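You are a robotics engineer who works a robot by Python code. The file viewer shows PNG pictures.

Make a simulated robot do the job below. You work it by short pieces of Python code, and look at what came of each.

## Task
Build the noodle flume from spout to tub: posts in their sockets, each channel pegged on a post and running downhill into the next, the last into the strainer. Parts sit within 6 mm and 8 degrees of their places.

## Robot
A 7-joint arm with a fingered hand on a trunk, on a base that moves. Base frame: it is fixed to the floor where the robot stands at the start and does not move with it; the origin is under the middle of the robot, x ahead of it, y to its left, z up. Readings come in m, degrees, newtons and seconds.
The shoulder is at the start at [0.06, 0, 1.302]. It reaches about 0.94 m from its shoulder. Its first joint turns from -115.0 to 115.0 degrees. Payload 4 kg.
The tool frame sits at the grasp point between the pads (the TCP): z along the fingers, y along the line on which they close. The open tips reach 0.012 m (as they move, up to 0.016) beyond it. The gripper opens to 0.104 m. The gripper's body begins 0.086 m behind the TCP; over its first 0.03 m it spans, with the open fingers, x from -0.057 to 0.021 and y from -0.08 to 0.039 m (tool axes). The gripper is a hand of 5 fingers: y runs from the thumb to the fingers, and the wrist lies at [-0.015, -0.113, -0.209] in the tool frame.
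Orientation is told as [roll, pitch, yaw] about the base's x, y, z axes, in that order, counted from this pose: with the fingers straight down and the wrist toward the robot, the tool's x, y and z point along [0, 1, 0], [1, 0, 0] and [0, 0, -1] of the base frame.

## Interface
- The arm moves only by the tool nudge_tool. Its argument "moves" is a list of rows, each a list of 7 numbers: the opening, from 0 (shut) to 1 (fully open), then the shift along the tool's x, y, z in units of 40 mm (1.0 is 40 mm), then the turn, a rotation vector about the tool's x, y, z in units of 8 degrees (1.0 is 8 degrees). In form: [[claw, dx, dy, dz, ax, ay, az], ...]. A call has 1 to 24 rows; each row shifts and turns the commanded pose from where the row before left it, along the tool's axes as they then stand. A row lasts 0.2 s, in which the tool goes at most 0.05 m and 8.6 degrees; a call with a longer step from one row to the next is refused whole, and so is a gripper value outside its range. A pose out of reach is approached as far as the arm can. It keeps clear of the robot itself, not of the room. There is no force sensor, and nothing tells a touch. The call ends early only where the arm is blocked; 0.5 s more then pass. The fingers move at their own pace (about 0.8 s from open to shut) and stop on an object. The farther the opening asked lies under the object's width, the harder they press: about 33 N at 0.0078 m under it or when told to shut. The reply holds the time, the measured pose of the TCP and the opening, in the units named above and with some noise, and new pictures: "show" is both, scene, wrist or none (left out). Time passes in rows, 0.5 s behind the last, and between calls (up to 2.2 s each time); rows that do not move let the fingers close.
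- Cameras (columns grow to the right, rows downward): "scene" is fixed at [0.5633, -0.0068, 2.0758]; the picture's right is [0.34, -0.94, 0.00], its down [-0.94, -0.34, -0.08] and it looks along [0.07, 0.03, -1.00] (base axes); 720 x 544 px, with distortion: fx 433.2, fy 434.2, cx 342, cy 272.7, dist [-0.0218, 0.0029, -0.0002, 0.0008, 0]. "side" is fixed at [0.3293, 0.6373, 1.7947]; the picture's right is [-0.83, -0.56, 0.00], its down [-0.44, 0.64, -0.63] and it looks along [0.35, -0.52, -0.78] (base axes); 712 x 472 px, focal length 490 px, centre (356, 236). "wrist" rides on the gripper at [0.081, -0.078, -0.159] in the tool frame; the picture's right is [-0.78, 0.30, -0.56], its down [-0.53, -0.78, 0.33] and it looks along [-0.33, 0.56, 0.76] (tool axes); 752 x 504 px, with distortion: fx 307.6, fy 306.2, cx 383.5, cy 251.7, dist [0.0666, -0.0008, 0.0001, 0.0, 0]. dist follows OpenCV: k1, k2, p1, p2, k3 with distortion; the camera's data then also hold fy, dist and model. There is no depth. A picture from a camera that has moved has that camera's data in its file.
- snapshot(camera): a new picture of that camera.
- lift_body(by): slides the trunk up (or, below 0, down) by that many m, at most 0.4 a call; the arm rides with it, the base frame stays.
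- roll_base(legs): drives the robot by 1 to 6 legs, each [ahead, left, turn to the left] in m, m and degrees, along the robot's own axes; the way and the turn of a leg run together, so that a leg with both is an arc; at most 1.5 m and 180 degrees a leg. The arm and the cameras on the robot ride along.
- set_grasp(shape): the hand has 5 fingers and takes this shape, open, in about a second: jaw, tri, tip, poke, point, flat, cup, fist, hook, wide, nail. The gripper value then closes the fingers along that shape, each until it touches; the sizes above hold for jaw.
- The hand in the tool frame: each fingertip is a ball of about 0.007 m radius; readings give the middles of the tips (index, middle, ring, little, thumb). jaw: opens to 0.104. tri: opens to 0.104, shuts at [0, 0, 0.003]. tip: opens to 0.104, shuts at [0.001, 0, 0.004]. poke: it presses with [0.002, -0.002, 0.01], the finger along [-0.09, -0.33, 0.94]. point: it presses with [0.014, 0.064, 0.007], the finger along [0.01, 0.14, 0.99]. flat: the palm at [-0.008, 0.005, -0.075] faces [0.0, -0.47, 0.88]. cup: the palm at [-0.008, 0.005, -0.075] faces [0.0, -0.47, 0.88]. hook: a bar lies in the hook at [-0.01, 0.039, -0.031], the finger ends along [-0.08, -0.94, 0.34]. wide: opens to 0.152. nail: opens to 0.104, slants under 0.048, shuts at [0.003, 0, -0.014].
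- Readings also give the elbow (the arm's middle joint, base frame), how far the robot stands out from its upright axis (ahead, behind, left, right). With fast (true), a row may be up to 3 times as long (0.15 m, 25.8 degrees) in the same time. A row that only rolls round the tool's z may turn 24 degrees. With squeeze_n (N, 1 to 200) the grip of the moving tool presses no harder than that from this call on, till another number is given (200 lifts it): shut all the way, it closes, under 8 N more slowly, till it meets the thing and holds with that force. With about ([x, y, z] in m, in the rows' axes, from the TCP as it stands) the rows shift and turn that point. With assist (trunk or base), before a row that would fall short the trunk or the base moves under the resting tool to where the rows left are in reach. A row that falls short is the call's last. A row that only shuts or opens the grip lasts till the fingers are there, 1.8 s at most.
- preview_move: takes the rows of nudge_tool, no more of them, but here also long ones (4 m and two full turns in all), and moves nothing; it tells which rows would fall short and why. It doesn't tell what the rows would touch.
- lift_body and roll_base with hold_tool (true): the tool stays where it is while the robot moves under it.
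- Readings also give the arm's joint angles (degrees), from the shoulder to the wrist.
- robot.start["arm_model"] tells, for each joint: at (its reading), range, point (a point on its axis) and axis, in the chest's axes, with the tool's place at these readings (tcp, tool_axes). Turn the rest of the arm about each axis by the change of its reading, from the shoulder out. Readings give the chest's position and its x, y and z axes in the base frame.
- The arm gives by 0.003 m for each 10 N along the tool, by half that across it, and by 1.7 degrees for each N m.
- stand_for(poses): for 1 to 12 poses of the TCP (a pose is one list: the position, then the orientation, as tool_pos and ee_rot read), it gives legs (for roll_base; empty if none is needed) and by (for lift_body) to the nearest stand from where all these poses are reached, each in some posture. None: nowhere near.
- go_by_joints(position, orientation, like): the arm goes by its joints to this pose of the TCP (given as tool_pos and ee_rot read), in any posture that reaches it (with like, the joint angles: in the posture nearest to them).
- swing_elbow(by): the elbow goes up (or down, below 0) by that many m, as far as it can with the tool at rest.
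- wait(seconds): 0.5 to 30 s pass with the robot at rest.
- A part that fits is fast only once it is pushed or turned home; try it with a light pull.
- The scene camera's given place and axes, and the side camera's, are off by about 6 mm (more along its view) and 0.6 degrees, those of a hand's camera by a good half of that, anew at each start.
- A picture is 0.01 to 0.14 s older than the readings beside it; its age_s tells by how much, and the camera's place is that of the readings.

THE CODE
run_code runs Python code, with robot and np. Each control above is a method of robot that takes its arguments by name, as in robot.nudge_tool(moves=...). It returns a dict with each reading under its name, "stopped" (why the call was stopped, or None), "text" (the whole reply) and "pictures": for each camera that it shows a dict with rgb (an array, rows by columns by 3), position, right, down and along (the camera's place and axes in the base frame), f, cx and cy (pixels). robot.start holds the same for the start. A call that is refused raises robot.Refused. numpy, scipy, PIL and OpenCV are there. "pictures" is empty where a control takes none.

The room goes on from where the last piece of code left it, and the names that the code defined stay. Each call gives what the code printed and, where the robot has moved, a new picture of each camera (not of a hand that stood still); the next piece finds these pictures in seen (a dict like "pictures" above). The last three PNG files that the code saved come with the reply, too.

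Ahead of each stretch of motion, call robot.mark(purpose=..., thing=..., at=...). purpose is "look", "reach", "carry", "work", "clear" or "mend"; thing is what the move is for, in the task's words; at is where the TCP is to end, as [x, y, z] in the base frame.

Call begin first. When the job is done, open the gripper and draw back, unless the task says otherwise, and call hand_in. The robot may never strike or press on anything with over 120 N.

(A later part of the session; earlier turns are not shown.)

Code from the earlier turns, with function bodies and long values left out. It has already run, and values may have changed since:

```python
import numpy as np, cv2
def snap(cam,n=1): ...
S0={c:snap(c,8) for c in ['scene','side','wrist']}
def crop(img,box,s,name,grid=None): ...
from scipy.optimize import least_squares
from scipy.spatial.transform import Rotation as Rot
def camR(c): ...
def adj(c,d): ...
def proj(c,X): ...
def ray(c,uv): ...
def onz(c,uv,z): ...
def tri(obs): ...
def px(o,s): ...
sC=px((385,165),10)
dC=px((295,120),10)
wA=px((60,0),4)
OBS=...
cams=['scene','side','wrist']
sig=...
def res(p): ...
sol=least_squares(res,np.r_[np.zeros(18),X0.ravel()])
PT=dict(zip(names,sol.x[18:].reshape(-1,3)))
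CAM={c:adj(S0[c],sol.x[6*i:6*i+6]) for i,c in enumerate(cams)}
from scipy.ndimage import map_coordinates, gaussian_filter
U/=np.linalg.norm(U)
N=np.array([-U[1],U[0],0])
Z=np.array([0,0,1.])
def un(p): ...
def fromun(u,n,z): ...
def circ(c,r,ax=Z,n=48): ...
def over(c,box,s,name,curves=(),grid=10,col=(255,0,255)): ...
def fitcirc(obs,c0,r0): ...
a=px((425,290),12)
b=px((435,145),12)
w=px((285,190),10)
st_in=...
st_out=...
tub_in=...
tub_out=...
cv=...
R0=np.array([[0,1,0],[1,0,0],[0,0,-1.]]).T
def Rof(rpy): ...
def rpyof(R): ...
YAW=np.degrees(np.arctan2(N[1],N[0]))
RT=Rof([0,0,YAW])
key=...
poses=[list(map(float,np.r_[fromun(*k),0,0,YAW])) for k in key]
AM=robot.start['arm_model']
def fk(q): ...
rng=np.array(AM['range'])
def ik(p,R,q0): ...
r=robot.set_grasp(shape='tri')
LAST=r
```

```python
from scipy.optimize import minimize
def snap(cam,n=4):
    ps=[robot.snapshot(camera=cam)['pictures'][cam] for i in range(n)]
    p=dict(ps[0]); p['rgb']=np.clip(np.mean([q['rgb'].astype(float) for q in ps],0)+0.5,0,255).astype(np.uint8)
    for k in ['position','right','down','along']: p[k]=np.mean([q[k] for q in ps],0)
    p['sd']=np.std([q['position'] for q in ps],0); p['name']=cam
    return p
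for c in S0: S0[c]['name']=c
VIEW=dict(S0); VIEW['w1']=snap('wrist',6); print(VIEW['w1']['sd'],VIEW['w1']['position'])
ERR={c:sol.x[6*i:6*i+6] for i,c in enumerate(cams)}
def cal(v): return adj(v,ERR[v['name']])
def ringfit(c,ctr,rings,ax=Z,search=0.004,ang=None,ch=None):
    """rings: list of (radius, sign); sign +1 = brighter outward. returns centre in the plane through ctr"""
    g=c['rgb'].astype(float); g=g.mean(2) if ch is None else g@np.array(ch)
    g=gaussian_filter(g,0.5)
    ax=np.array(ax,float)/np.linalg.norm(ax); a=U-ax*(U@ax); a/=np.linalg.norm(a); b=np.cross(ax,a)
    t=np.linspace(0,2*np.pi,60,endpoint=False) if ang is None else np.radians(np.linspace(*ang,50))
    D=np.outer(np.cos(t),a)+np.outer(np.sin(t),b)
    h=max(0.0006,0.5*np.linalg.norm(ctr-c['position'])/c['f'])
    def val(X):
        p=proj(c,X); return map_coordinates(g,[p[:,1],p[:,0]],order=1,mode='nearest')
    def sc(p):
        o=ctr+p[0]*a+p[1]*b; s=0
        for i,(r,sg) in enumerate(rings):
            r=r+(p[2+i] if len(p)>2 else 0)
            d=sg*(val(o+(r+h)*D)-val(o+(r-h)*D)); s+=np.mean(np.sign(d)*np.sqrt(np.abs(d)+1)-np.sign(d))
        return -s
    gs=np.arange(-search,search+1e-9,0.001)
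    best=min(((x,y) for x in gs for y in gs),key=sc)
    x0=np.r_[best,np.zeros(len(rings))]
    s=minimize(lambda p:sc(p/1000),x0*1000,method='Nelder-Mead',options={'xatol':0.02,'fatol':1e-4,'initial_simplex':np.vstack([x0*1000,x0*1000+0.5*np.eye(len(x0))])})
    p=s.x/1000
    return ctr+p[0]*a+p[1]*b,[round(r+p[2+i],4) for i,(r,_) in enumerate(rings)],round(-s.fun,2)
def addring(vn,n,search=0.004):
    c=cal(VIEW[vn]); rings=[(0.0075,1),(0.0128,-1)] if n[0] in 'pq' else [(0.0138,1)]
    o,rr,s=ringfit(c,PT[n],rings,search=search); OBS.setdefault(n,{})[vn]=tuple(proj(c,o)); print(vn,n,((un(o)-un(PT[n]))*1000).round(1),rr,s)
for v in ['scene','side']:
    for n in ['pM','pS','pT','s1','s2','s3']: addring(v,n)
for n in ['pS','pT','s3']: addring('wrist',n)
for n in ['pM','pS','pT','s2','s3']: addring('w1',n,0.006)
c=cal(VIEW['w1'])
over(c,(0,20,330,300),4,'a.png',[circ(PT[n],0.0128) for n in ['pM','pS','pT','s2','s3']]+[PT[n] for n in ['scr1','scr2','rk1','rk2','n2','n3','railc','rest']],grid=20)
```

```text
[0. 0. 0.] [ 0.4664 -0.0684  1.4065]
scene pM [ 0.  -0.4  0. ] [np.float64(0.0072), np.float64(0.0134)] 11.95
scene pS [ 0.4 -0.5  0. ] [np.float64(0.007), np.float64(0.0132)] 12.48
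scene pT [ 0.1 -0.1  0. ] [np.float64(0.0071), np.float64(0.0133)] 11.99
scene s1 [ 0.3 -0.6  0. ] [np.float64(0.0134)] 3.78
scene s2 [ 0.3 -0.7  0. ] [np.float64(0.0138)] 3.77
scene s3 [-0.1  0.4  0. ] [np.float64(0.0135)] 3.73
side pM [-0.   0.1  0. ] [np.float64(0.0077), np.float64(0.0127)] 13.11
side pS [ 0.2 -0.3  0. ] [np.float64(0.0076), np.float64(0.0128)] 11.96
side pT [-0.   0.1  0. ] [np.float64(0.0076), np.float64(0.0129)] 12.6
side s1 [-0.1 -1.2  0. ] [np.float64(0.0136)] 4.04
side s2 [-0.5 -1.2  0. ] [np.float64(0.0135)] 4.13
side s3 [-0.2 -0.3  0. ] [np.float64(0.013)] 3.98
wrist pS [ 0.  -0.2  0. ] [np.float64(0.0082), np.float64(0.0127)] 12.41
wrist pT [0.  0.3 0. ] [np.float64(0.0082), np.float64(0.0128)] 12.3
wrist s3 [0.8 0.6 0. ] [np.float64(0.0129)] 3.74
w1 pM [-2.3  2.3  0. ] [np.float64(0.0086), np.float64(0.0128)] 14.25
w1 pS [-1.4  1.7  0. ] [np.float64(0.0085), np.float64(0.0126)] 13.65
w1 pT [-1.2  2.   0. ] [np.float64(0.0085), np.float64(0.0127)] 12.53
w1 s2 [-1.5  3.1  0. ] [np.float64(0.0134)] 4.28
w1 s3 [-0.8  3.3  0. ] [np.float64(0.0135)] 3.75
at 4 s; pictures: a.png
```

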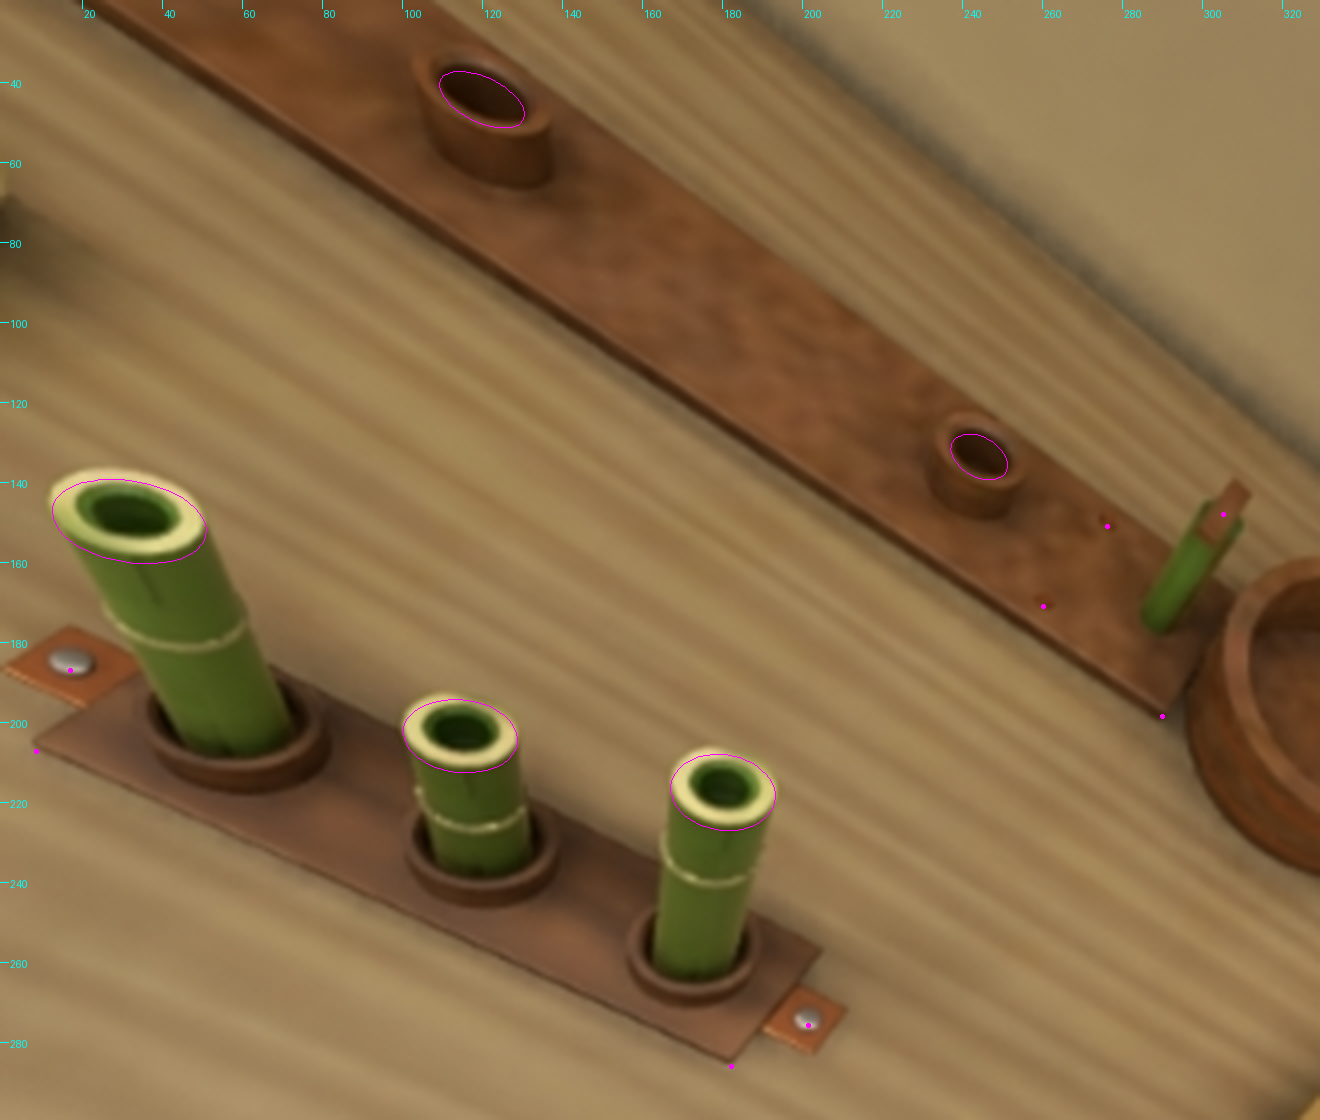

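```python
w=px((0,20),4)
for n,xy in {'scr1':(71,661),'scr2':(807,1019),'rk1':(33,742),'rk2':(729,1061),'n2':(1043,601),'n3':(1106,520),'railc':(1161,713),'rest':(1223,511)}.items(): OBS[n]['w1']=w(*xy)
from scipy.sparse import lil_matrix
VERR={}
LEVEL=[('s1','s2'),('s2','s3'),('n1','n2'),('n2','n3'),('scr1','scr2')]
def cal(v):
    c=adj(v,ERR[v['name']])
    k=v.get('key')
    return adj(c,VERR[k]) if k in VERR else c
def BA(verbose=True,show=()):
    global PT,CAM
    for k,v in VIEW.items(): v['key']=k
    nm=[n for n in OBS if len(OBS[n])>1]
    wv=[k for k,v in VIEW.items() if v['name']=='wrist' and any(k in OBS[n] for n in nm)]
    for n in nm:
        if n not in PT: PT[n]=tri([(cal(VIEW[k]),uv) for k,uv in OBS[n].items()])
    per={k:([i for i,n in enumerate(nm) if k in OBS[n]]) for k in VIEW}
    per={k:(np.array(ix),np.array([OBS[nm[i]][k] for i in ix])) for k,ix in per.items() if ix}
    o=18+6*len(wv)
    def res(p):
        X=p[o:].reshape(-1,3); r=[]
        for k,(ix,uv) in per.items():
            v=VIEW[k]; i=cams.index(v['name']); c=adj(v,p[6*i:6*i+6])
            if k in wv: j=18+6*wv.index(k); c=adj(c,p[j:j+6])
            r.append(((np.atleast_2d(proj(c,X[ix]))-uv)/(0.5 if k in wv else 0.35)).ravel())
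        for i,c in enumerate(cams): r.append(p[6*i:6*i+6]/sig[c])
        r.append(p[18:o]/np.tile([.0004]*3+[np.radians(.07)]*3,len(wv)))
        D=dict(zip(nm,X)); r.append([(D[a][2]-D[b][2])/0.0003 for a,b in LEVEL])
        return np.concatenate(r)
    p0=np.r_[np.concatenate([ERR[c] for c in cams]),np.concatenate([VERR.get(k,np.zeros(6)) for k in wv]),np.concatenate([PT[n] for n in nm])]
    s=least_squares(res,p0,loss='soft_l1',f_scale=2,x_scale=0.001)
    for i,c in enumerate(cams): ERR[c]=s.x[6*i:6*i+6]
    for j,k in enumerate(wv): VERR[k]=s.x[18+6*j:24+6*j]
    for n,x in zip(nm,s.x[o:].reshape(-1,3)): PT[n]=x
    CAM={c:cal(VIEW[c]) for c in cams}
    if verbose:
        print('cost',round(s.cost,1),len(s.fun)); print('wrist err',ERR['wrist'])
        for k in wv[-4:]: print(k,VERR[k]*1000)
        for n in show: print(n,un(PT[n]),{k:tuple(np.round(proj(cal(VIEW[k]),PT[n])-uv,1).tolist()) for k,uv in OBS[n].items()})
BA(show=['pM','pS','pT','s1','s2','s3','scr1'])
# motion helpers
from scipy.interpolate import CubicSpline
from scipy.spatial.transform import Slerp
CMD={'p':np.array(LAST['tool_pos']),'R':Rof(LAST['ee_rot']),'g':1.0}
def rows_for(poses):
    p,R=CMD['p'],CMD['R']; rows=[]
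    for q,Q,g in poses:
        rows.append([float(g)]+[float(v) for v in R.T@(q-p)/0.04]+[float(v) for v in np.degrees(Rot.from_matrix(R.T@Q).as_rotvec())/8]); p,R=q,Q
    return rows
def path(way,R=None,g=None,vmax=0.036,acc=0.012,blend=0.03,v_end=None,rspan=(0,1),gspan=(0,1),nmin=1):
    """smooth path through way points (corners rounded), eased at both ends"""
    pts=[CMD['p']]+[np.array(w,float) for w in way]
    dense=[pts[0]]
    for i in range(1,len(pts)-1):
        a,b,c=pts[i-1:i+2]; la,lc=np.linalg.norm(a-b),np.linalg.norm(c-b)
        bl=blend[i-1] if np.ndim(blend) else blend
        A=b+(a-b)/la*min(bl,la*(0.5 if i>1 else 0.95)); C=b+(c-b)/lc*min(bl,lc*(0.5 if i<len(pts)-2 else 0.95))
        for t in np.linspace(0,1,15): dense.append((1-t)**2*A+2*t*(1-t)*b+t*t*C)
    dense.append(pts[-1]); dense=np.array(dense)
    s=np.r_[0,np.cumsum(np.linalg.norm(np.diff(dense,axis=0),axis=1)+1e-12)]; L=s[-1]
    R=CMD['R'] if R is None else R; g=CMD['g'] if g is None else g
    rv=Rot.from_matrix(CMD['R'].T@R).as_rotvec(); n=nmin
    while True:
        k=np.arange(1,n+1); v=np.minimum(vmax,np.minimum(acc*k,acc*(n+1-k)*(1 if v_end is None else v_end)))
        f=np.cumsum(v)/v.sum(); fr=np.clip((f-rspan[0])/(rspan[1]-rspan[0]),0,1)
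        if v.sum()>=L and np.degrees(np.linalg.norm(rv))*np.max(np.diff(np.r_[0,fr]))<=7: break
        n+=1
    fg=np.clip((f-gspan[0])/(gspan[1]-gspan[0]),0,1)
    return [(np.array([np.interp(fi*L,s,dense[:,j]) for j in range(3)]),CMD['R']@Rot.from_rotvec(rv*a).as_matrix(),CMD['g']+(g-CMD['g'])*b) for fi,a,b in zip(f,fr,fg)]
def run(poses,**kw):
    global LAST
    for i in range(0,len(poses),24):
        ch=poses[i:i+24]; r=robot.nudge_tool(moves=rows_for(ch),**kw); LAST=r
        CMD['p'],CMD['R'],CMD['g']=ch[-1]
        if r['stopped']:
            print('STOPPED',r['text']); CMD['p']=np.array(r['tool_pos']); CMD['R']=Rof(r['ee_rot']); return r
    print('t',r['time'],'rows',len(poses),'un',un(np.array(r['tool_pos'])),'err mm',((un(np.array(r['tool_pos']))-un(CMD['p']))*1000).round(1),'rot',r['ee_rot'],'cmd',rpyof(CMD['R']).round(1),'w',r['gripper_width'],'q',r['joint angles'])
    return r
def grip(g,n=1,**kw):
    r=run([(CMD['p'],CMD['R'],g)]*n,**kw); print(r['fingertips']); return r
def prev(poses): print(robot.preview_move(moves=rows_for(poses[:24]))['text'])
def mark(p,t,at): robot.mark(purpose=p,thing=t,at=[round(float(v),4) for v in at])
ps=path([PT['pT']+[0,0,0.11],PT['pT']+[0,0,0.035]],RT,0.6,blend=0.07); prev(ps)
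r=run(ps); print(r['text'])
```

```text
cost 10.8 199
wrist err [ 0.0005 -0.0001  0.0034 -0.0005  0.0055 -0.    ]
wrist [ 0.0359 -0.0597  0.0308  0.2085  0.1515  0.6213]
w1 [-0.0156  0.0575  0.0009 -0.2384  0.1127 -0.6219]
pM [0.3301 0.6473 0.953 ] {'scene': (-0.0, -0.0), 'side': (0.0, 0.0), 'w1': (0.0, -0.0)}
pS [0.4049 0.6471 0.922 ] {'scene': (-0.1, -0.0), 'side': (0.1, 0.0), 'wrist': (0.1, 0.0), 'w1': (-0.1, -0.1)}
pT [0.4798 0.6474 0.9836] {'scene': (0.0, -0.0), 'side': (0.0, -0.0), 'wrist': (0.1, 0.1), 'w1': (-0.1, -0.1)}
s1 [0.     0.9266 0.8464] {'scene': (0.1, -0.0), 'side': (-0.0, 0.1)}
s2 [0.2171 0.9267 0.8464] {'scene': (0.1, -0.1), 'side': (0.1, -0.1), 'w1': (-0.2, 0.0)}
s3 [0.4342 0.9271 0.8464] {'scene': (0.1, 0.0), 'side': (-0.1, -0.1), 'wrist': (-0.1, 0.1), 'w1': (-0.3, 0.0)}
scr1 [0.2832 0.6465 0.8101] {'scene': (-0.1, 0.0), 'side': (-0.1, -0.1), 'wrist': (0.2, 0.2), 'w1': (-0.2, 0.2)}
every row is in reach
fingertips at the last pose, as now bent (base frame): [[0.719, -0.038, 1.016], [0.715, -0.056, 1.015], [0.647, -0.055, 1.072], [0.642, -0.065, 1.076], [0.603, -0.017, 1.017]]
t 7.4 rows 11 un [0.4777 0.6455 1.0183] err mm [-2.1 -2.  -0.3] rot [0.0, 0.1, -14.9] cmd [  0.    0.  -14.9] w 0.0642 q [34.1, 40.1, 2.0, 127.1, 135.9, 26.1, -166.7]
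time: 7.4
tool_pos: [0.6597, -0.0313, 1.0183]
ee_rot: [0.0, 0.1, -14.9]
gripper_width: 0.0642
shape: tri
fingertips: [[0.0086, 0.0385, 0.0041], [-0.0086, 0.0382, 0.0033], [-0.0254, -0.0073, -0.0547], [-0.0366, -0.0078, -0.0609], [0.0001, -0.0386, 0.0028]]
joint angles: [34.1, 40.1, 2.0, 127.1, 135.9, 26.1, -166.7]
elbow: [0.4853, 0.0379, 1.5686]
joints allow a turn about the tool's z of: [360.0, -210.0]
trunk travel left (down, up): [-0.882, 0.108]
robot x, y, heading: [0.2788, 0.223, -14.6]
stands out: [0.5, 0.276, 0.276, 0.276]
chest position: [0.2832, 0.2205, 1.302]
chest axes: [[0.9665, -0.2566, -0.0012], [0.2566, 0.9665, 0.0001], [0.0011, -0.0004, 1.0]]
at 7 s; pictures: scene, wrist, side
```

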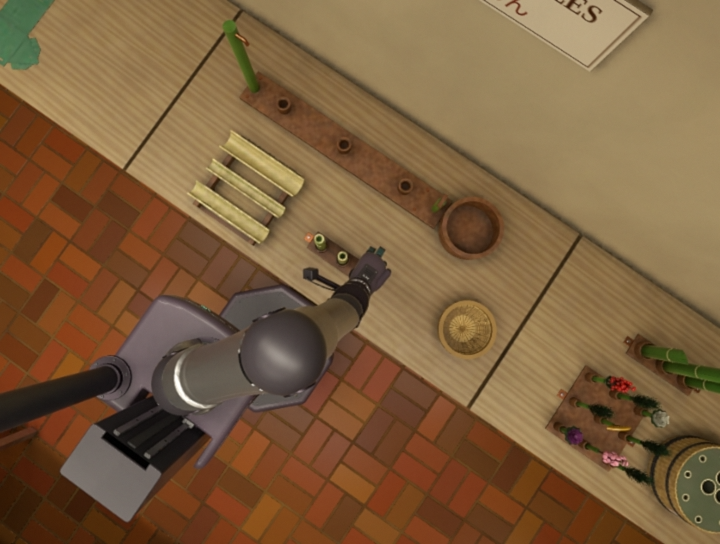

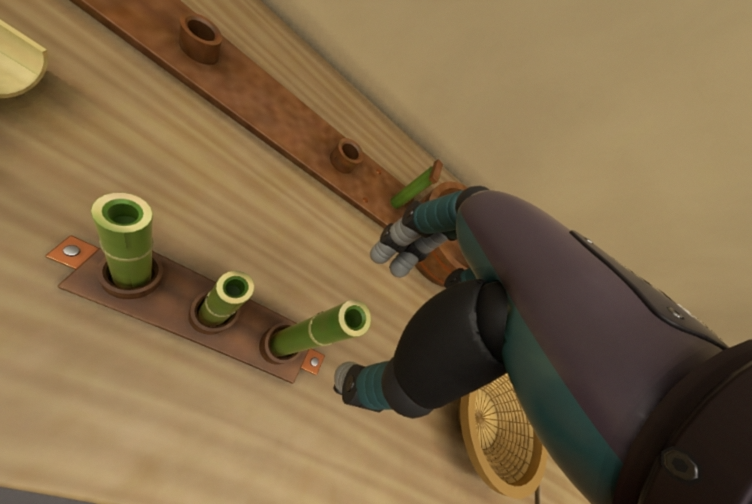

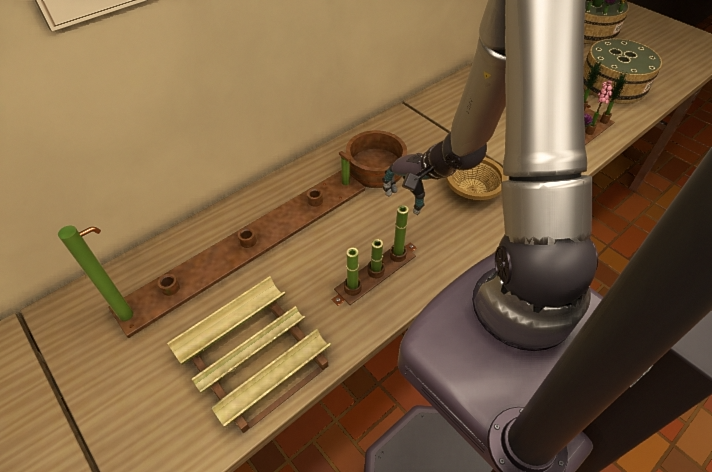

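```python
U0=float(PT['s1']@U)
def un(p): p=np.asarray(p); return np.stack([p@U-U0,p@N,p[...,2]],-1)
def fromun(u,n,z): return (u+U0)*U+n*N+z*Z
r=robot.snapshot(camera='wrist'); print(r['text'], r.keys())
CAMT=np.array([0.081,-0.078,-0.159])
v0=robot.start['pictures']['wrist']; Rs=Rof(robot.start['ee_rot'])
vv=VIEW['w2']=snap('wrist',4)
print(Rs.T@(v0['position']-robot.start['tool_pos']), Rs.T@camR(v0))
print(Rof(LAST['ee_rot']).T@(vv['position']-LAST['tool_pos']), Rof(LAST['ee_rot']).T@camR(vv))
print(seen['wrist']['position'],vv['position'])
for n in ['pM','pS','pT','s2','s3']: addring('w2',n,0.005)
c=cal(vv)
over(c,(30,0,450,400),3,'a.png',[circ(PT[n],0.0128) for n in ['pM','pS','pT','s2','s3']]+[PT[n] for n in ['scr1','scr2','rk1','rk2','n2','n3','railc','rest']]+[np.array(LAST['tool_pos'])+Rof(LAST['ee_rot'])@f for f in LAST['fingertips']],grid=20)
```

```text
taken dict_keys(['stopped', 'text', 'taken', 'pictures'])
[ 0.0803 -0.078  -0.1585] [[-0.7776 -0.534  -0.3319]
 [ 0.298  -0.7779  0.5532]
 [-0.5536  0.3313  0.764 ]]
[ 0.0819 -0.0785 -0.1588] [[-0.7759 -0.5347 -0.3348]
 [ 0.2959 -0.7772  0.5553]
 [-0.5571  0.3318  0.7613]]
[0.6052 0.068  1.1772] [0.6052 0.068  1.1772]
w2 pM [-0.1  0.3  0. ] [np.float64(0.0087), np.float64(0.0127)] 14.57
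w2 pS [-0.   0.4  0. ] [np.float64(0.0087), np.float64(0.0127)] 13.48
w2 pT [0.2 0.3 0. ] [np.float64(0.0087), np.float64(0.0127)] 12.21
w2 s2 [-0.   0.7  0. ] [np.float64(0.0135)] 3.93
w2 s3 [0.4 0.6 0. ] [np.float64(0.0135)] 3.37
at 7 s; pictures: a.png
```

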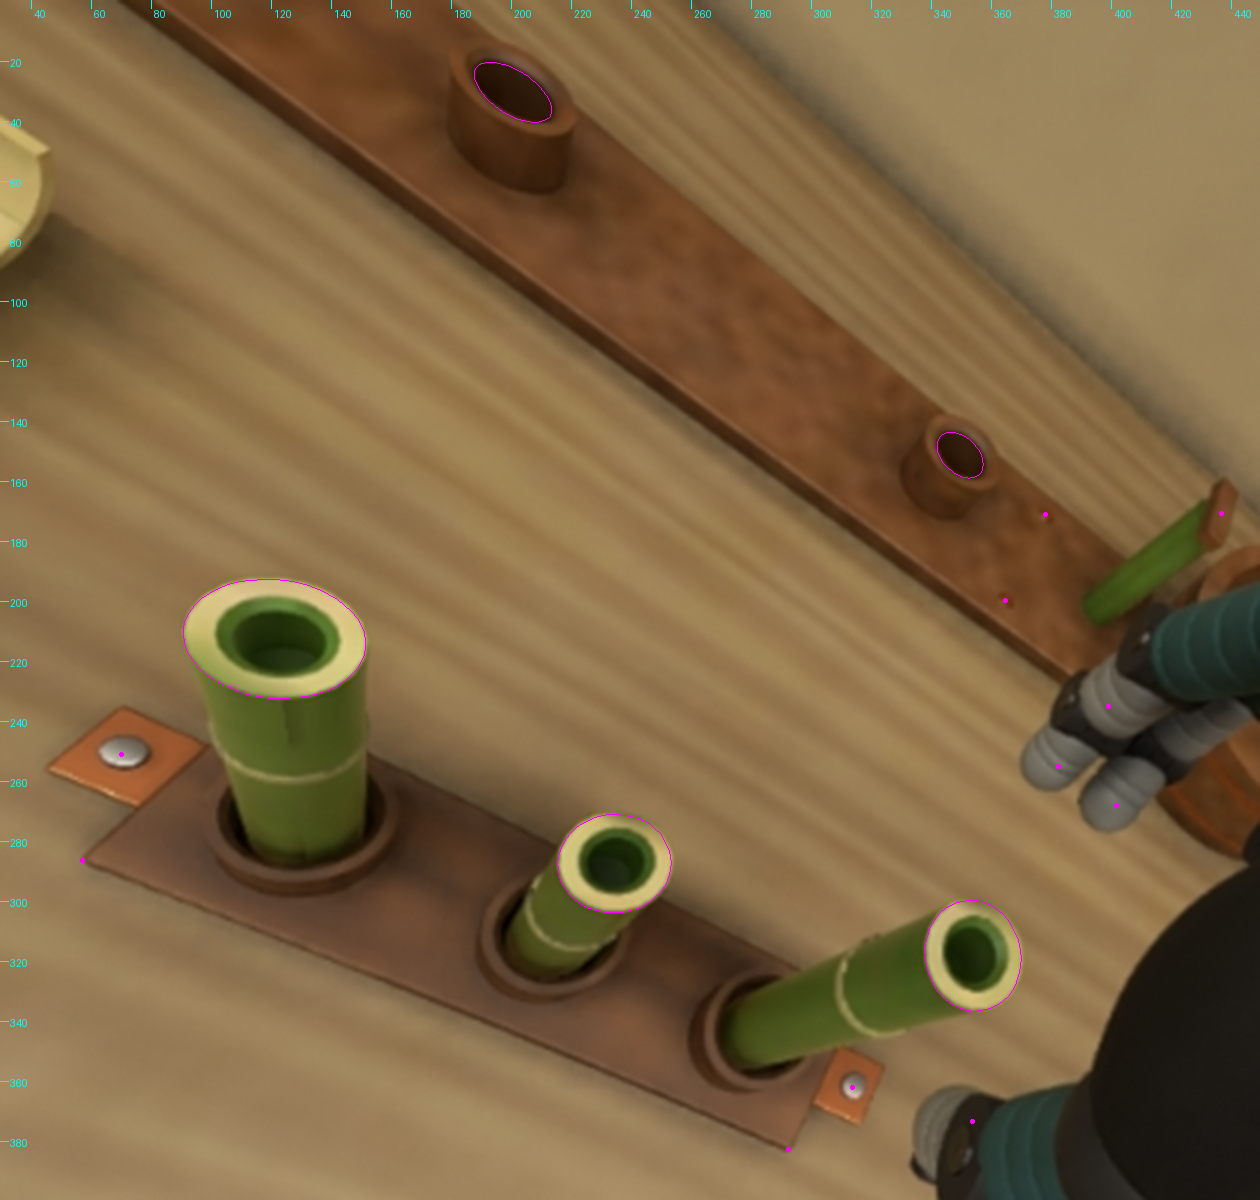

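```python
RCT=R0.T@camR(v0); PCT=np.array([0.0806,-0.0782,-0.1594])
def toolof(v):
    R=camR(v)@RCT.T; return v['position']-R@PCT,R
p,R=toolof(vv); print(un(p),un(CMD['p']),rpyof(R))
print(un(toolof(VIEW['w1'])[0]),rpyof(toolof(VIEW['w1'])[1]))
w=px((30,0),3)
for n,xy in {'scr1':(124,751),'scr2':(853,1086),'rk1':(83,859),'rk2':(788,1148),'n2':(1005,599),'n3':(1045,514)}.items(): OBS[n]['w2']=w(*xy)
BA(show=['pM','pS','pT','s1','s2','s3'])
c=cal(vv)
cv=[]
for f in np.array(LAST['fingertips'])[[0,1,4]]:
    q=p+R@f; cv+=[circ(q,0.007,q-c['position']),q]
over(c,(325,215,445,410),7,'a.png',cv)
g=PT['pT']-[0,0,0.02]
prev([(g,RT,0.6),(g+[0,0,0.08],RT,0.6),((g+PT['s1'])/2*[1,1,0]+[0,0,1.05],RT,0.6),(PT['s1']*[1,1,0]+[0,0,1.04],RT,0.6),(PT['s1']*[1,1,0]+[0,0,0.97],RT,0.6)])
```

```text
[0.4766 0.6453 1.0179] [0.4798 0.6474 1.0186] [ -0.0911   0.0283 -14.9309]
[0.6441 0.5465 1.2472] [ -0.0555  -0.0048 -14.9445]
cost 12.0 227
wrist err [ 0.0004 -0.0002  0.0037 -0.0006  0.0061  0.0003]
wrist [ 0.039  -0.0565  0.0281  0.1438  0.1592  0.6851]
w1 [-0.0126  0.0224  0.004  -0.0467  0.1493 -0.4069]
w2 [-0.0095  0.0276  0.0012 -0.1299 -0.0222 -0.2436]
pM [0.33   0.6479 0.9527] {'scene': (-0.1, -0.0), 'side': (0.1, 0.1), 'w1': (-0.1, 0.0), 'w2': (0.1, -0.0)}
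pS [0.405  0.6477 0.9217] {'scene': (-0.1, 0.0), 'side': (0.1, 0.0), 'wrist': (0.1, 0.0), 'w1': (-0.0, -0.1), 'w2': (-0.0, -0.0)}
pT [0.4799 0.6479 0.9835] {'scene': (0.0, 0.0), 'side': (0.1, -0.1), 'wrist': (0.1, 0.0), 'w1': (-0.1, -0.0), 'w2': (-0.1, -0.1)}
s1 [-0.0002  0.9278  0.8461] {'scene': (0.1, -0.0), 'side': (-0.0, 0.1)}
s2 [0.2172 0.9277 0.8461] {'scene': (0.1, -0.1), 'side': (0.1, -0.1), 'w1': (-0.1, 0.0), 'w2': (-0.1, -0.0)}
s3 [0.4345 0.9281 0.8461] {'scene': (0.2, 0.1), 'side': (-0.0, -0.1), 'wrist': (-0.0, 0.2), 'w1': (-0.2, 0.1), 'w2': (-0.2, -0.1)}
every row is in reach
fingertips at the last pose, as now bent (base frame): [[1.094, 0.358, 0.966], [1.089, 0.341, 0.966], [1.041, 0.337, 1.025], [1.037, 0.327, 1.031], [1.017, 0.37, 0.967]]
at 7 s; pictures: scene, wrist, side, a.png
```

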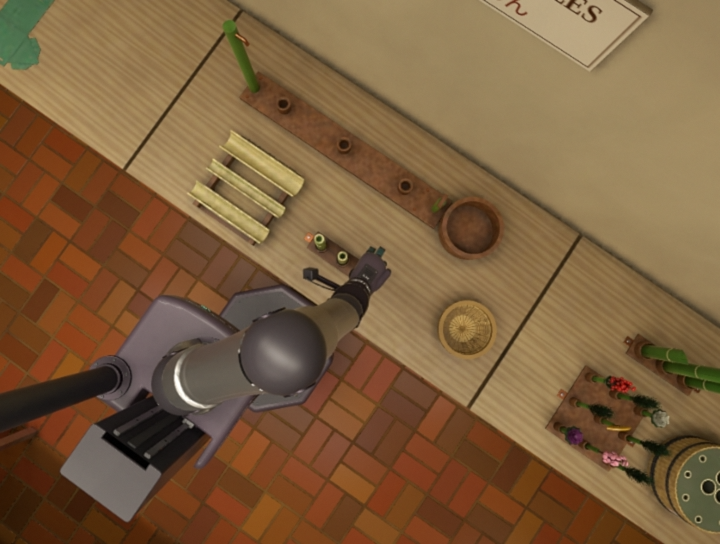

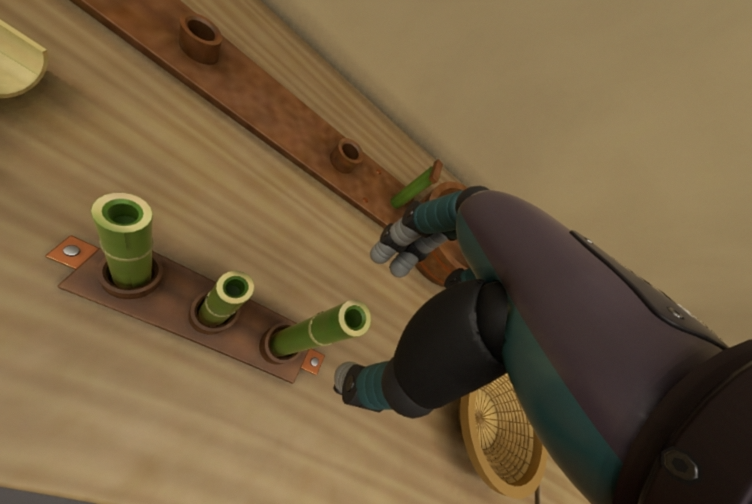

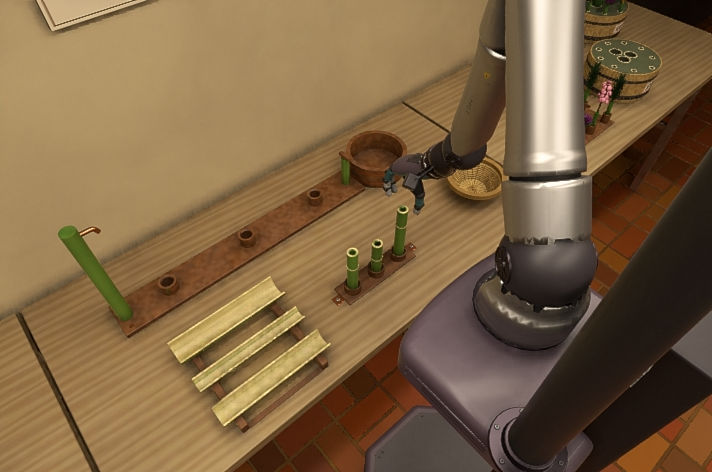

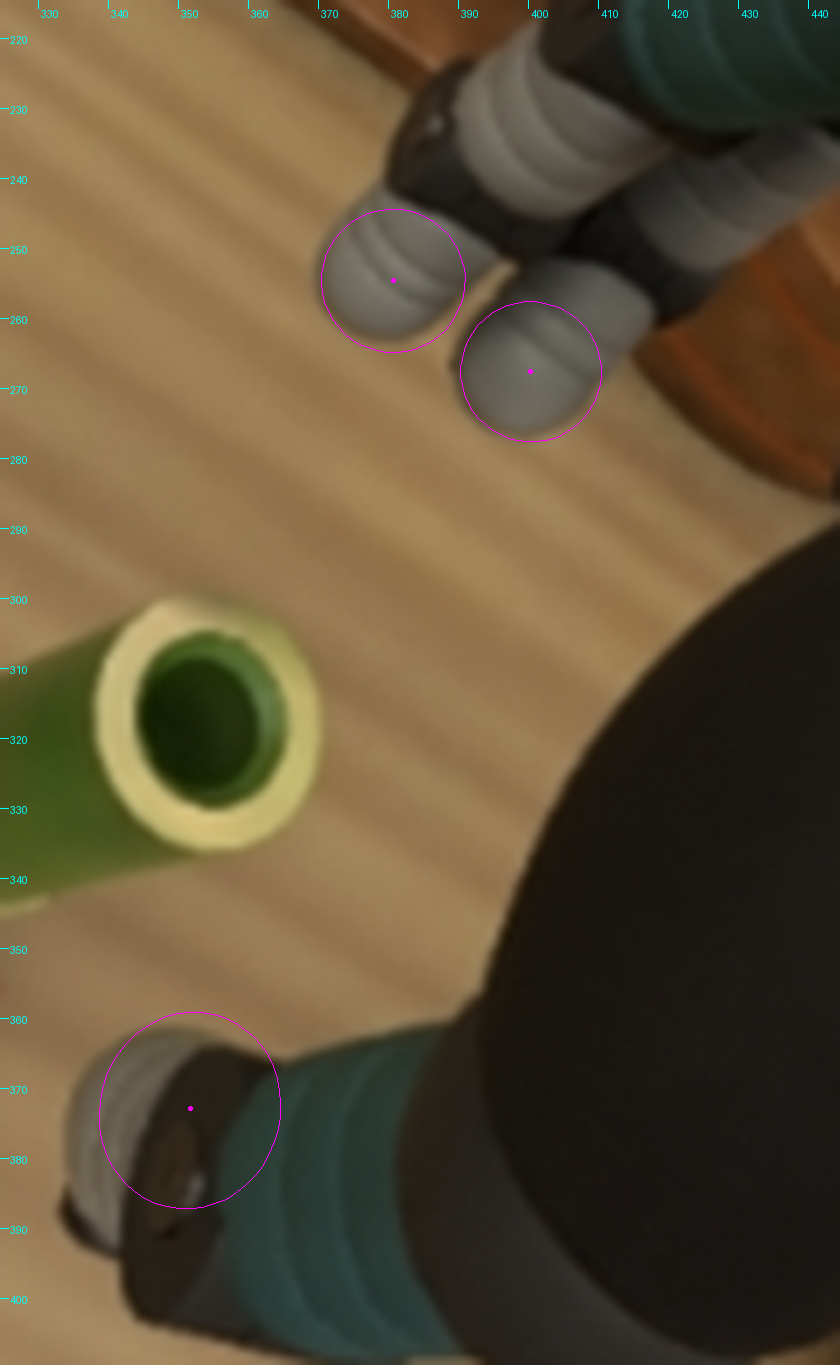

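```python
def sync(v=None,rot=False):
    v=v or robot.snapshot(camera='wrist')['pictures']['wrist']
    p,R=toolof(v); print('sync mm',((un(p)-un(CMD['p']))*1000).round(1),'rot',rpyof(R).round(2)); CMD['p']=p
    if rot: CMD['R']=R
sync(vv)
g=PT['pT']-[0,0,0.018]
mark('reach','tall post',g)
run(path([g+[0,0,0.03],g],RT,0.5,acc=0.008))
grip(0.0,squeeze_n=20)
vv=snap('wrist',3); p,R=toolof(vv); print(un(p),rpyof(R))
c=cal(vv)
def cyl(c,top,bot,r):
    ax=(top-bot)/np.linalg.norm(top-bot); s=np.cross(ax,top-c['position']); s/=np.linalg.norm(s)
    t=np.linspace(0,1,12)[:,None]
    return [circ(top,r,ax),circ(bot,r,ax)]+[bot+(top-bot)*t+sg*r*s for sg in (1,-1)]
over(c,(250,220,450,400),6,'a.png',cyl(c,PT['pT'],np.r_[PT['pT'][:2],0.829],0.0126))
```

```text
sync mm [-3.2 -2.1 -0.7] rot [ -0.09   0.03 -14.93]
t 8.8 rows 5 un [0.4817 0.6497 0.9665] err mm [1.8 1.7 1. ] rot [0.0, 0.0, -14.9] cmd [  0.    0.  -14.9] w 0.0517 q [23.2, 51.3, -10.0, 123.1, 137.8, 36.7, -163.5]
t 10.7 rows 1 un [0.4813 0.6494 0.966 ] err mm [1.3 1.5 0.5] rot [0.0, 0.1, -14.9] cmd [  0.    0.  -14.9] w 0.0156 q [23.1, 51.4, -10.0, 123.2, 138.0, 36.8, -163.7]
[[0.009, 0.0122, 0.0043], [-0.0099, 0.0154, 0.0037], [-0.0246, -0.0065, -0.0581], [-0.0357, -0.008, -0.0655], [0.0, -0.0171, 0.0035]]
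[0.4805 0.6502 0.9661] [ -0.063   -0.1228 -14.8292]
at 11 s; pictures: scene, wrist, side, a.png
```

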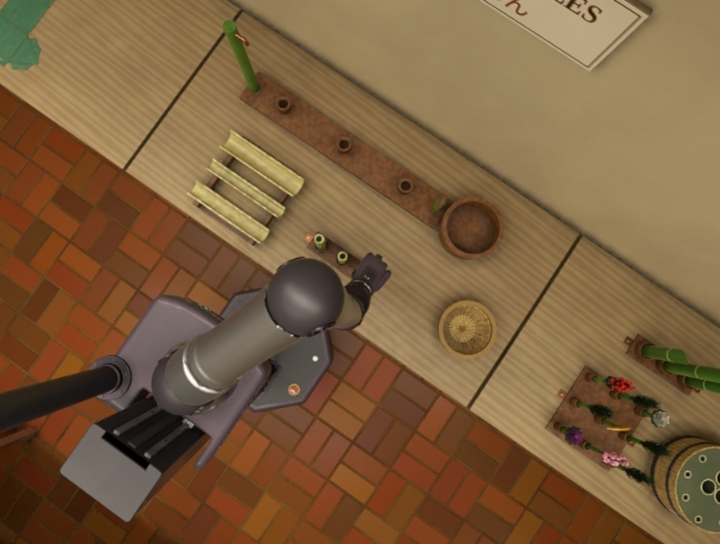

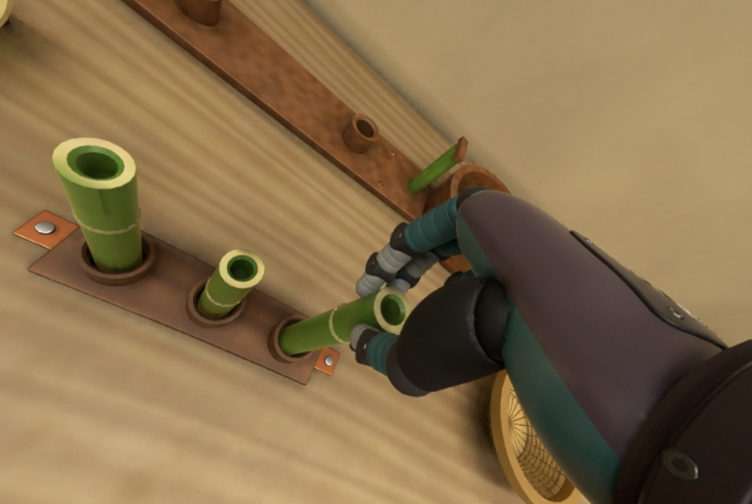

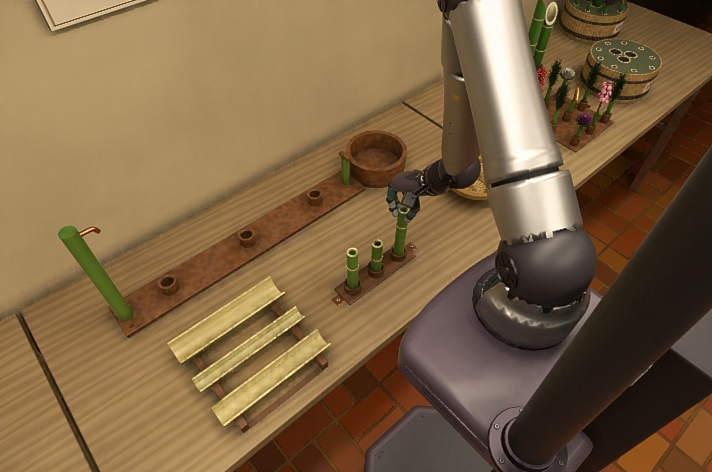

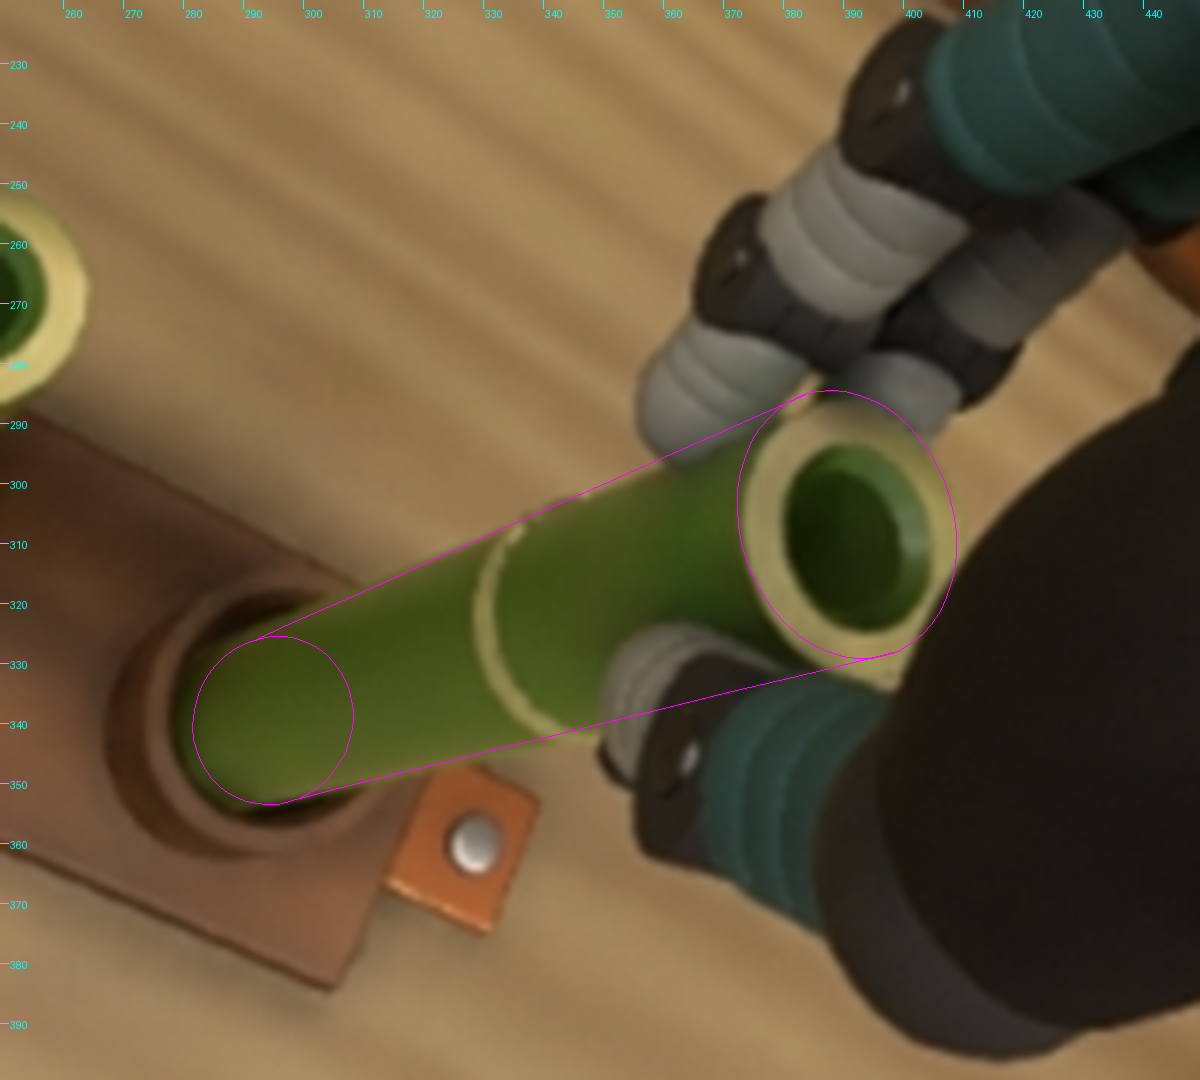

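```python
sync(vv)
s=un(PT['s1']); a=un(CMD['p'])
mark('carry','tall post',fromun(s[0],s[1],0.975))
ps=path([fromun(a[0],a[1],1.055),fromun(0.39,0.80,1.065),fromun(0.03,0.92,1.055),fromun(s[0],s[1],1.022)],blend=[0.035,0.08,0.03],acc=0.009)
prev(ps); run(ps)
vv=VIEW['w3']=snap('wrist',4); p,R=toolof(vv); print(un(p),rpyof(R))
c=cal(vv)
over(c,(230,250,430,400),6,'a.png',cyl(c,p+[0,0,0.0175],p-[0,0,0.157],0.0126)+[circ(PT['s1'],0.0135),circ(PT['s1'],0.02)])
sv=snap('side',4); c=cal(sv)
over(c,(120,180,210,310),9,'b.png',cyl(c,p+[0,0,0.0175],p-[0,0,0.157],0.0126)+[circ(PT['s1'],0.0135),circ(PT['s1'],0.02)])
```

```text
sync mm [0.6 2.3 0.5] rot [ -0.06  -0.12 -14.83]
every row is in reach
fingertips at the last pose, as now bent (base frame): [[1.068, 0.363, 1.018], [1.066, 0.345, 1.018], [1.04, 0.335, 1.081], [1.037, 0.325, 1.087], [1.037, 0.362, 1.019]]
t 16.4 rows 22 un [0.0003 0.9273 1.0237] err mm [ 0.5 -0.4  1.7] rot [0.0, 0.1, -14.9] cmd [  0.    0.  -14.9] w 0.0004 q [-28.9, 69.5, 3.1, 53.4, 137.6, -30.3, -118.7]
[-0.0017  0.9268  1.0233] [ -0.2289  -0.1095 -14.8005]
at 18 s; pictures: scene, wrist, side, a.png, b.png
```

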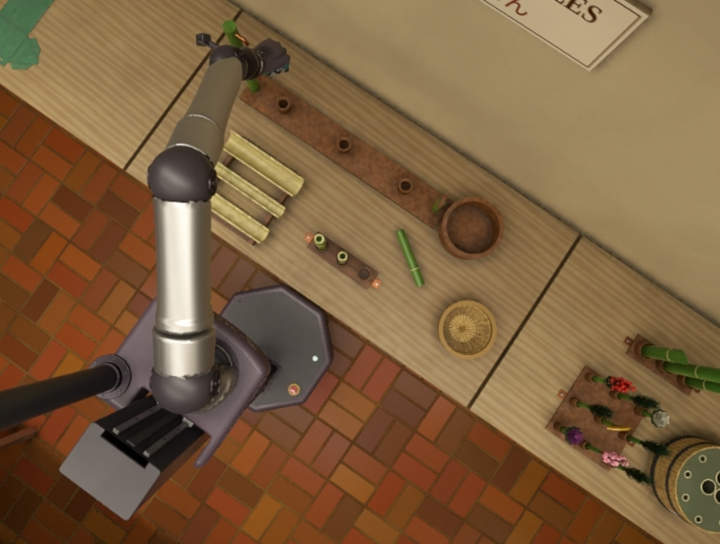

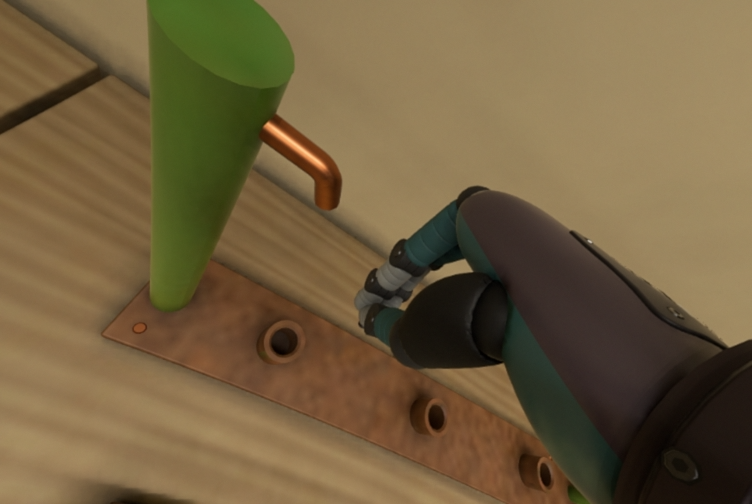

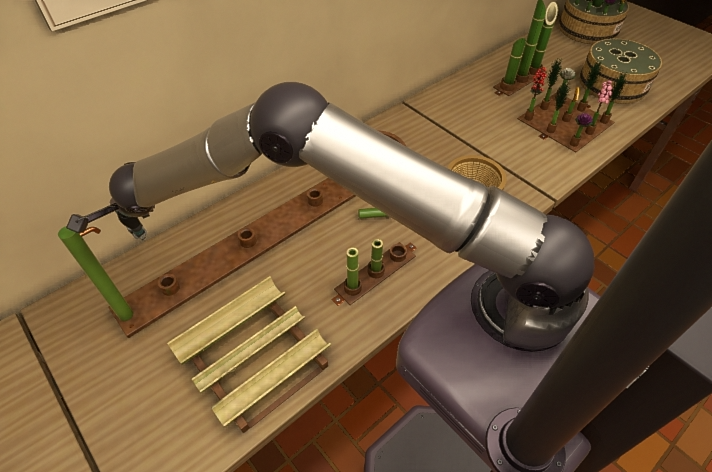

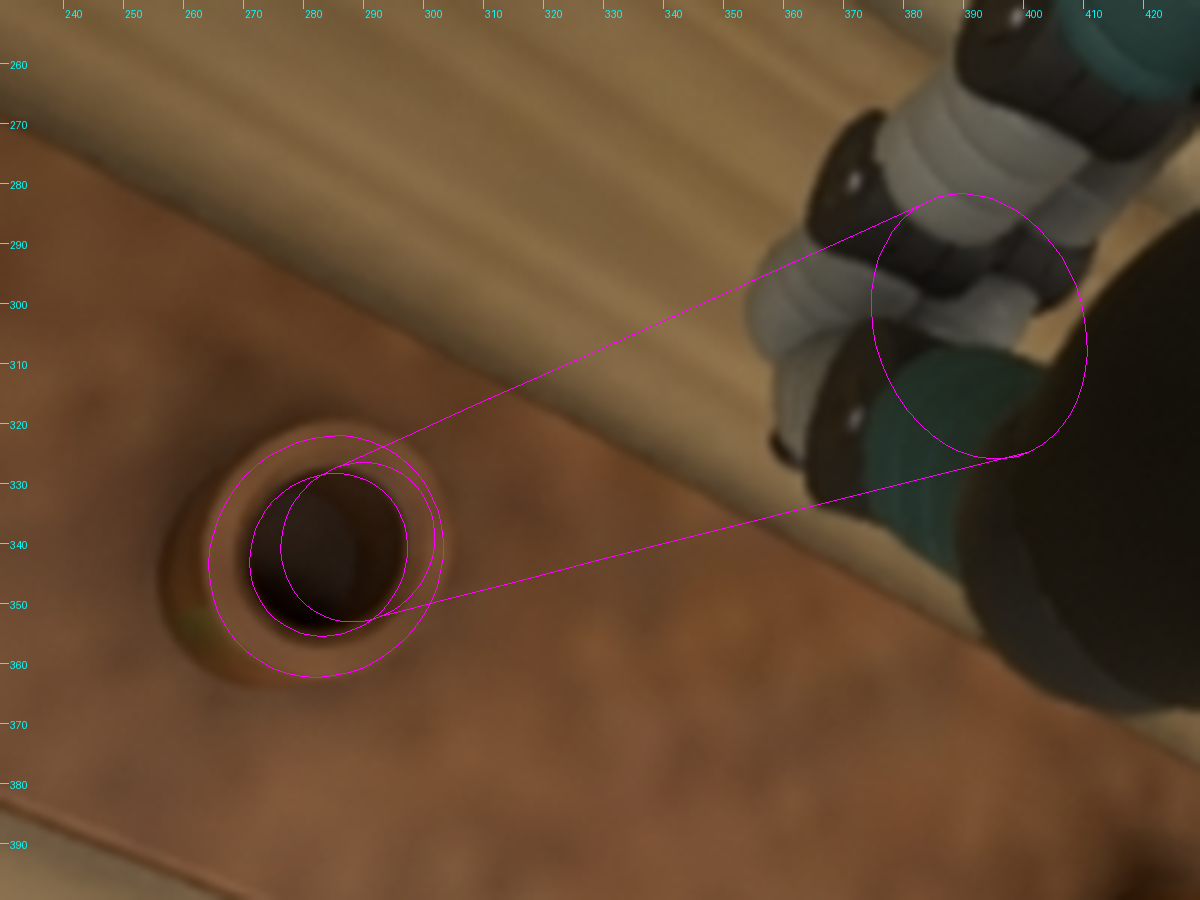

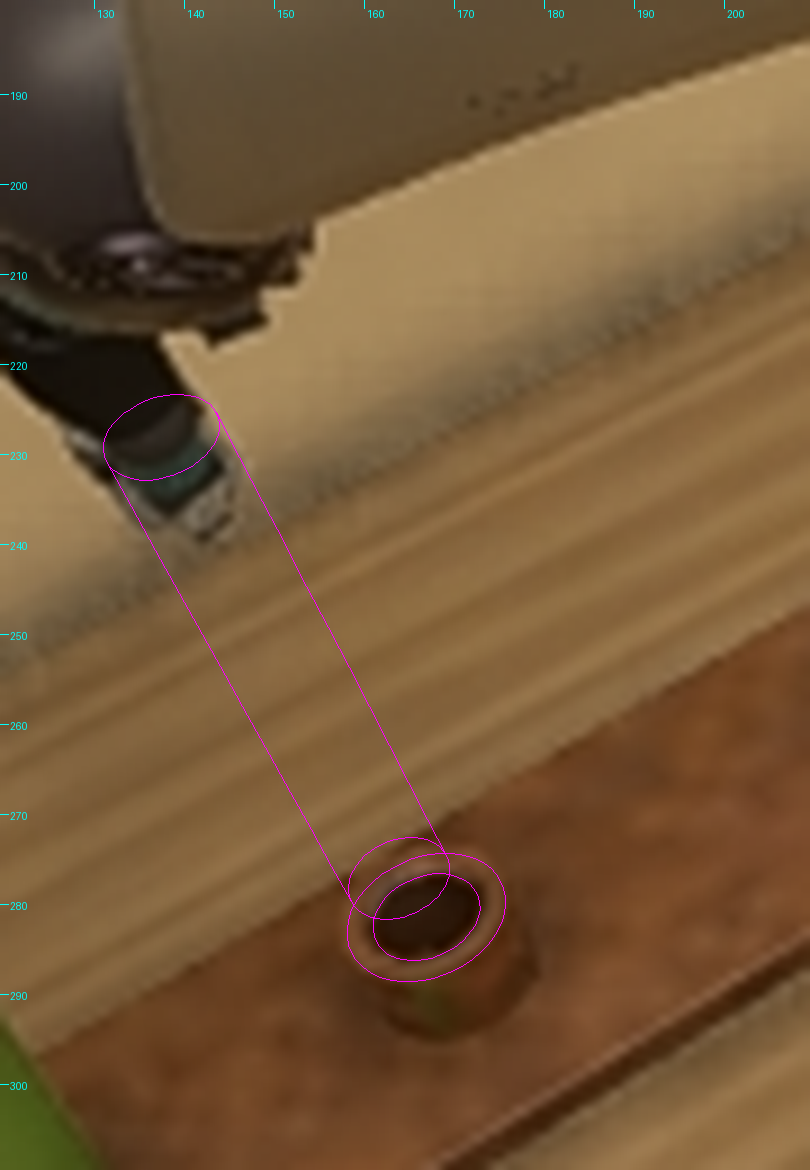

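```python
print(LAST['text'])
for n in ['s1','s2','s3']: addring('w3',n,0.005)
OBS['n1']['w3']=(139.3,327.8)
BA(show=['s1','s2','s3','n1'])
sc=snap('scene',6); sv=snap('side',6)
print(np.abs(sc['rgb'][220:295,390:430].astype(int)-seen['scene']['rgb'][220:295,390:430]).mean())
c=cal(sc)
over(c,(295,190,505,365),6,'a.png',[circ(PT[n],0.0128) for n in ['pM','pS']])
crop(sc['rgb'],(385,220,440,295),14,'b.png',10)
crop(sv['rgb'],(335,190,425,275),10,'c.png',10)
```

```text
time: 16.4
tool_pos: [1.0551, 0.3572, 1.0237]
ee_rot: [0.0, 0.1, -14.9]
gripper_width: 0.0004
shape: tri
fingertips: [[0.0056, 0.0046, 0.0039], [-0.0068, 0.0018, 0.0028], [-0.0252, -0.0049, -0.065], [-0.0365, -0.0056, -0.0708], [-0.0004, -0.0029, 0.002]]
joint angles: [-28.9, 69.5, 3.1, 53.4, 137.6, -30.3, -118.7]
elbow: [0.6582, 0.2851, 1.4229]
joints allow a turn about the tool's z of: [40.0, -40.0]
trunk travel left (down, up): [-0.882, 0.108]
robot x, y, heading: [0.2788, 0.223, -14.6]
stands out: [0.758, 0.276, 0.374, 0.276]
chest position: [0.2851, 0.224, 1.3017]
chest axes: [[0.9665, -0.2566, -0.0021], [0.2566, 0.9665, -0.0017], [0.0025, 0.0011, 1.0]]
w3 s1 [-1.   0.4  0. ] [np.float64(0.0137)] 3.45
w3 s2 [1.  1.3 0. ] [np.float64(0.0137)] 3.81
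w3 s3 [4.8 1.7 0. ] [np.float64(0.0132)] 4.15
cost 15.0 241
wrist err [ 0.0002 -0.      0.0036  0.0006  0.0049  0.002 ]
wrist [ 0.0424 -0.0109  0.0762 -0.1089  0.5326  0.3581]
w1 [ 0.0147  0.0897  0.0083 -0.0984  0.3212 -0.7378]
w2 [-0.0004 -0.1567 -0.1952  0.3681 -0.1711 -0.3067]
w3 [-0.0486  0.0751  0.1405 -0.1249 -0.435   0.8046]
s1 [-0.0022  0.928   0.8465] {'scene': (0.0, -0.1), 'side': (-0.1, 0.1), 'w3': (0.1, 0.1)}
s2 [0.2158 0.9284 0.8466] {'scene': (0.2, -0.1), 'side': (0.1, -0.2), 'w1': (-0.2, -0.0), 'w2': (-0.1, -0.0), 'w3': (-0.0, 0.1)}
s3 [0.4335 0.9284 0.8466] {'scene': (0.2, 0.1), 'side': (0.1, -0.2), 'wrist': (0.0, 0.1), 'w1': (-0.1, 0.0), 'w2': (-0.1, -0.2), 'w3': (-0.5, 0.1)}
n1 [-0.1166  0.8931  0.8189] {'scene': (0.0, 0.1), 'side': (0.0, 0.3), 'w3': (0.1, -0.1)}
0.6242222222222222
at 21 s; pictures: a.png, b.png, c.png
```

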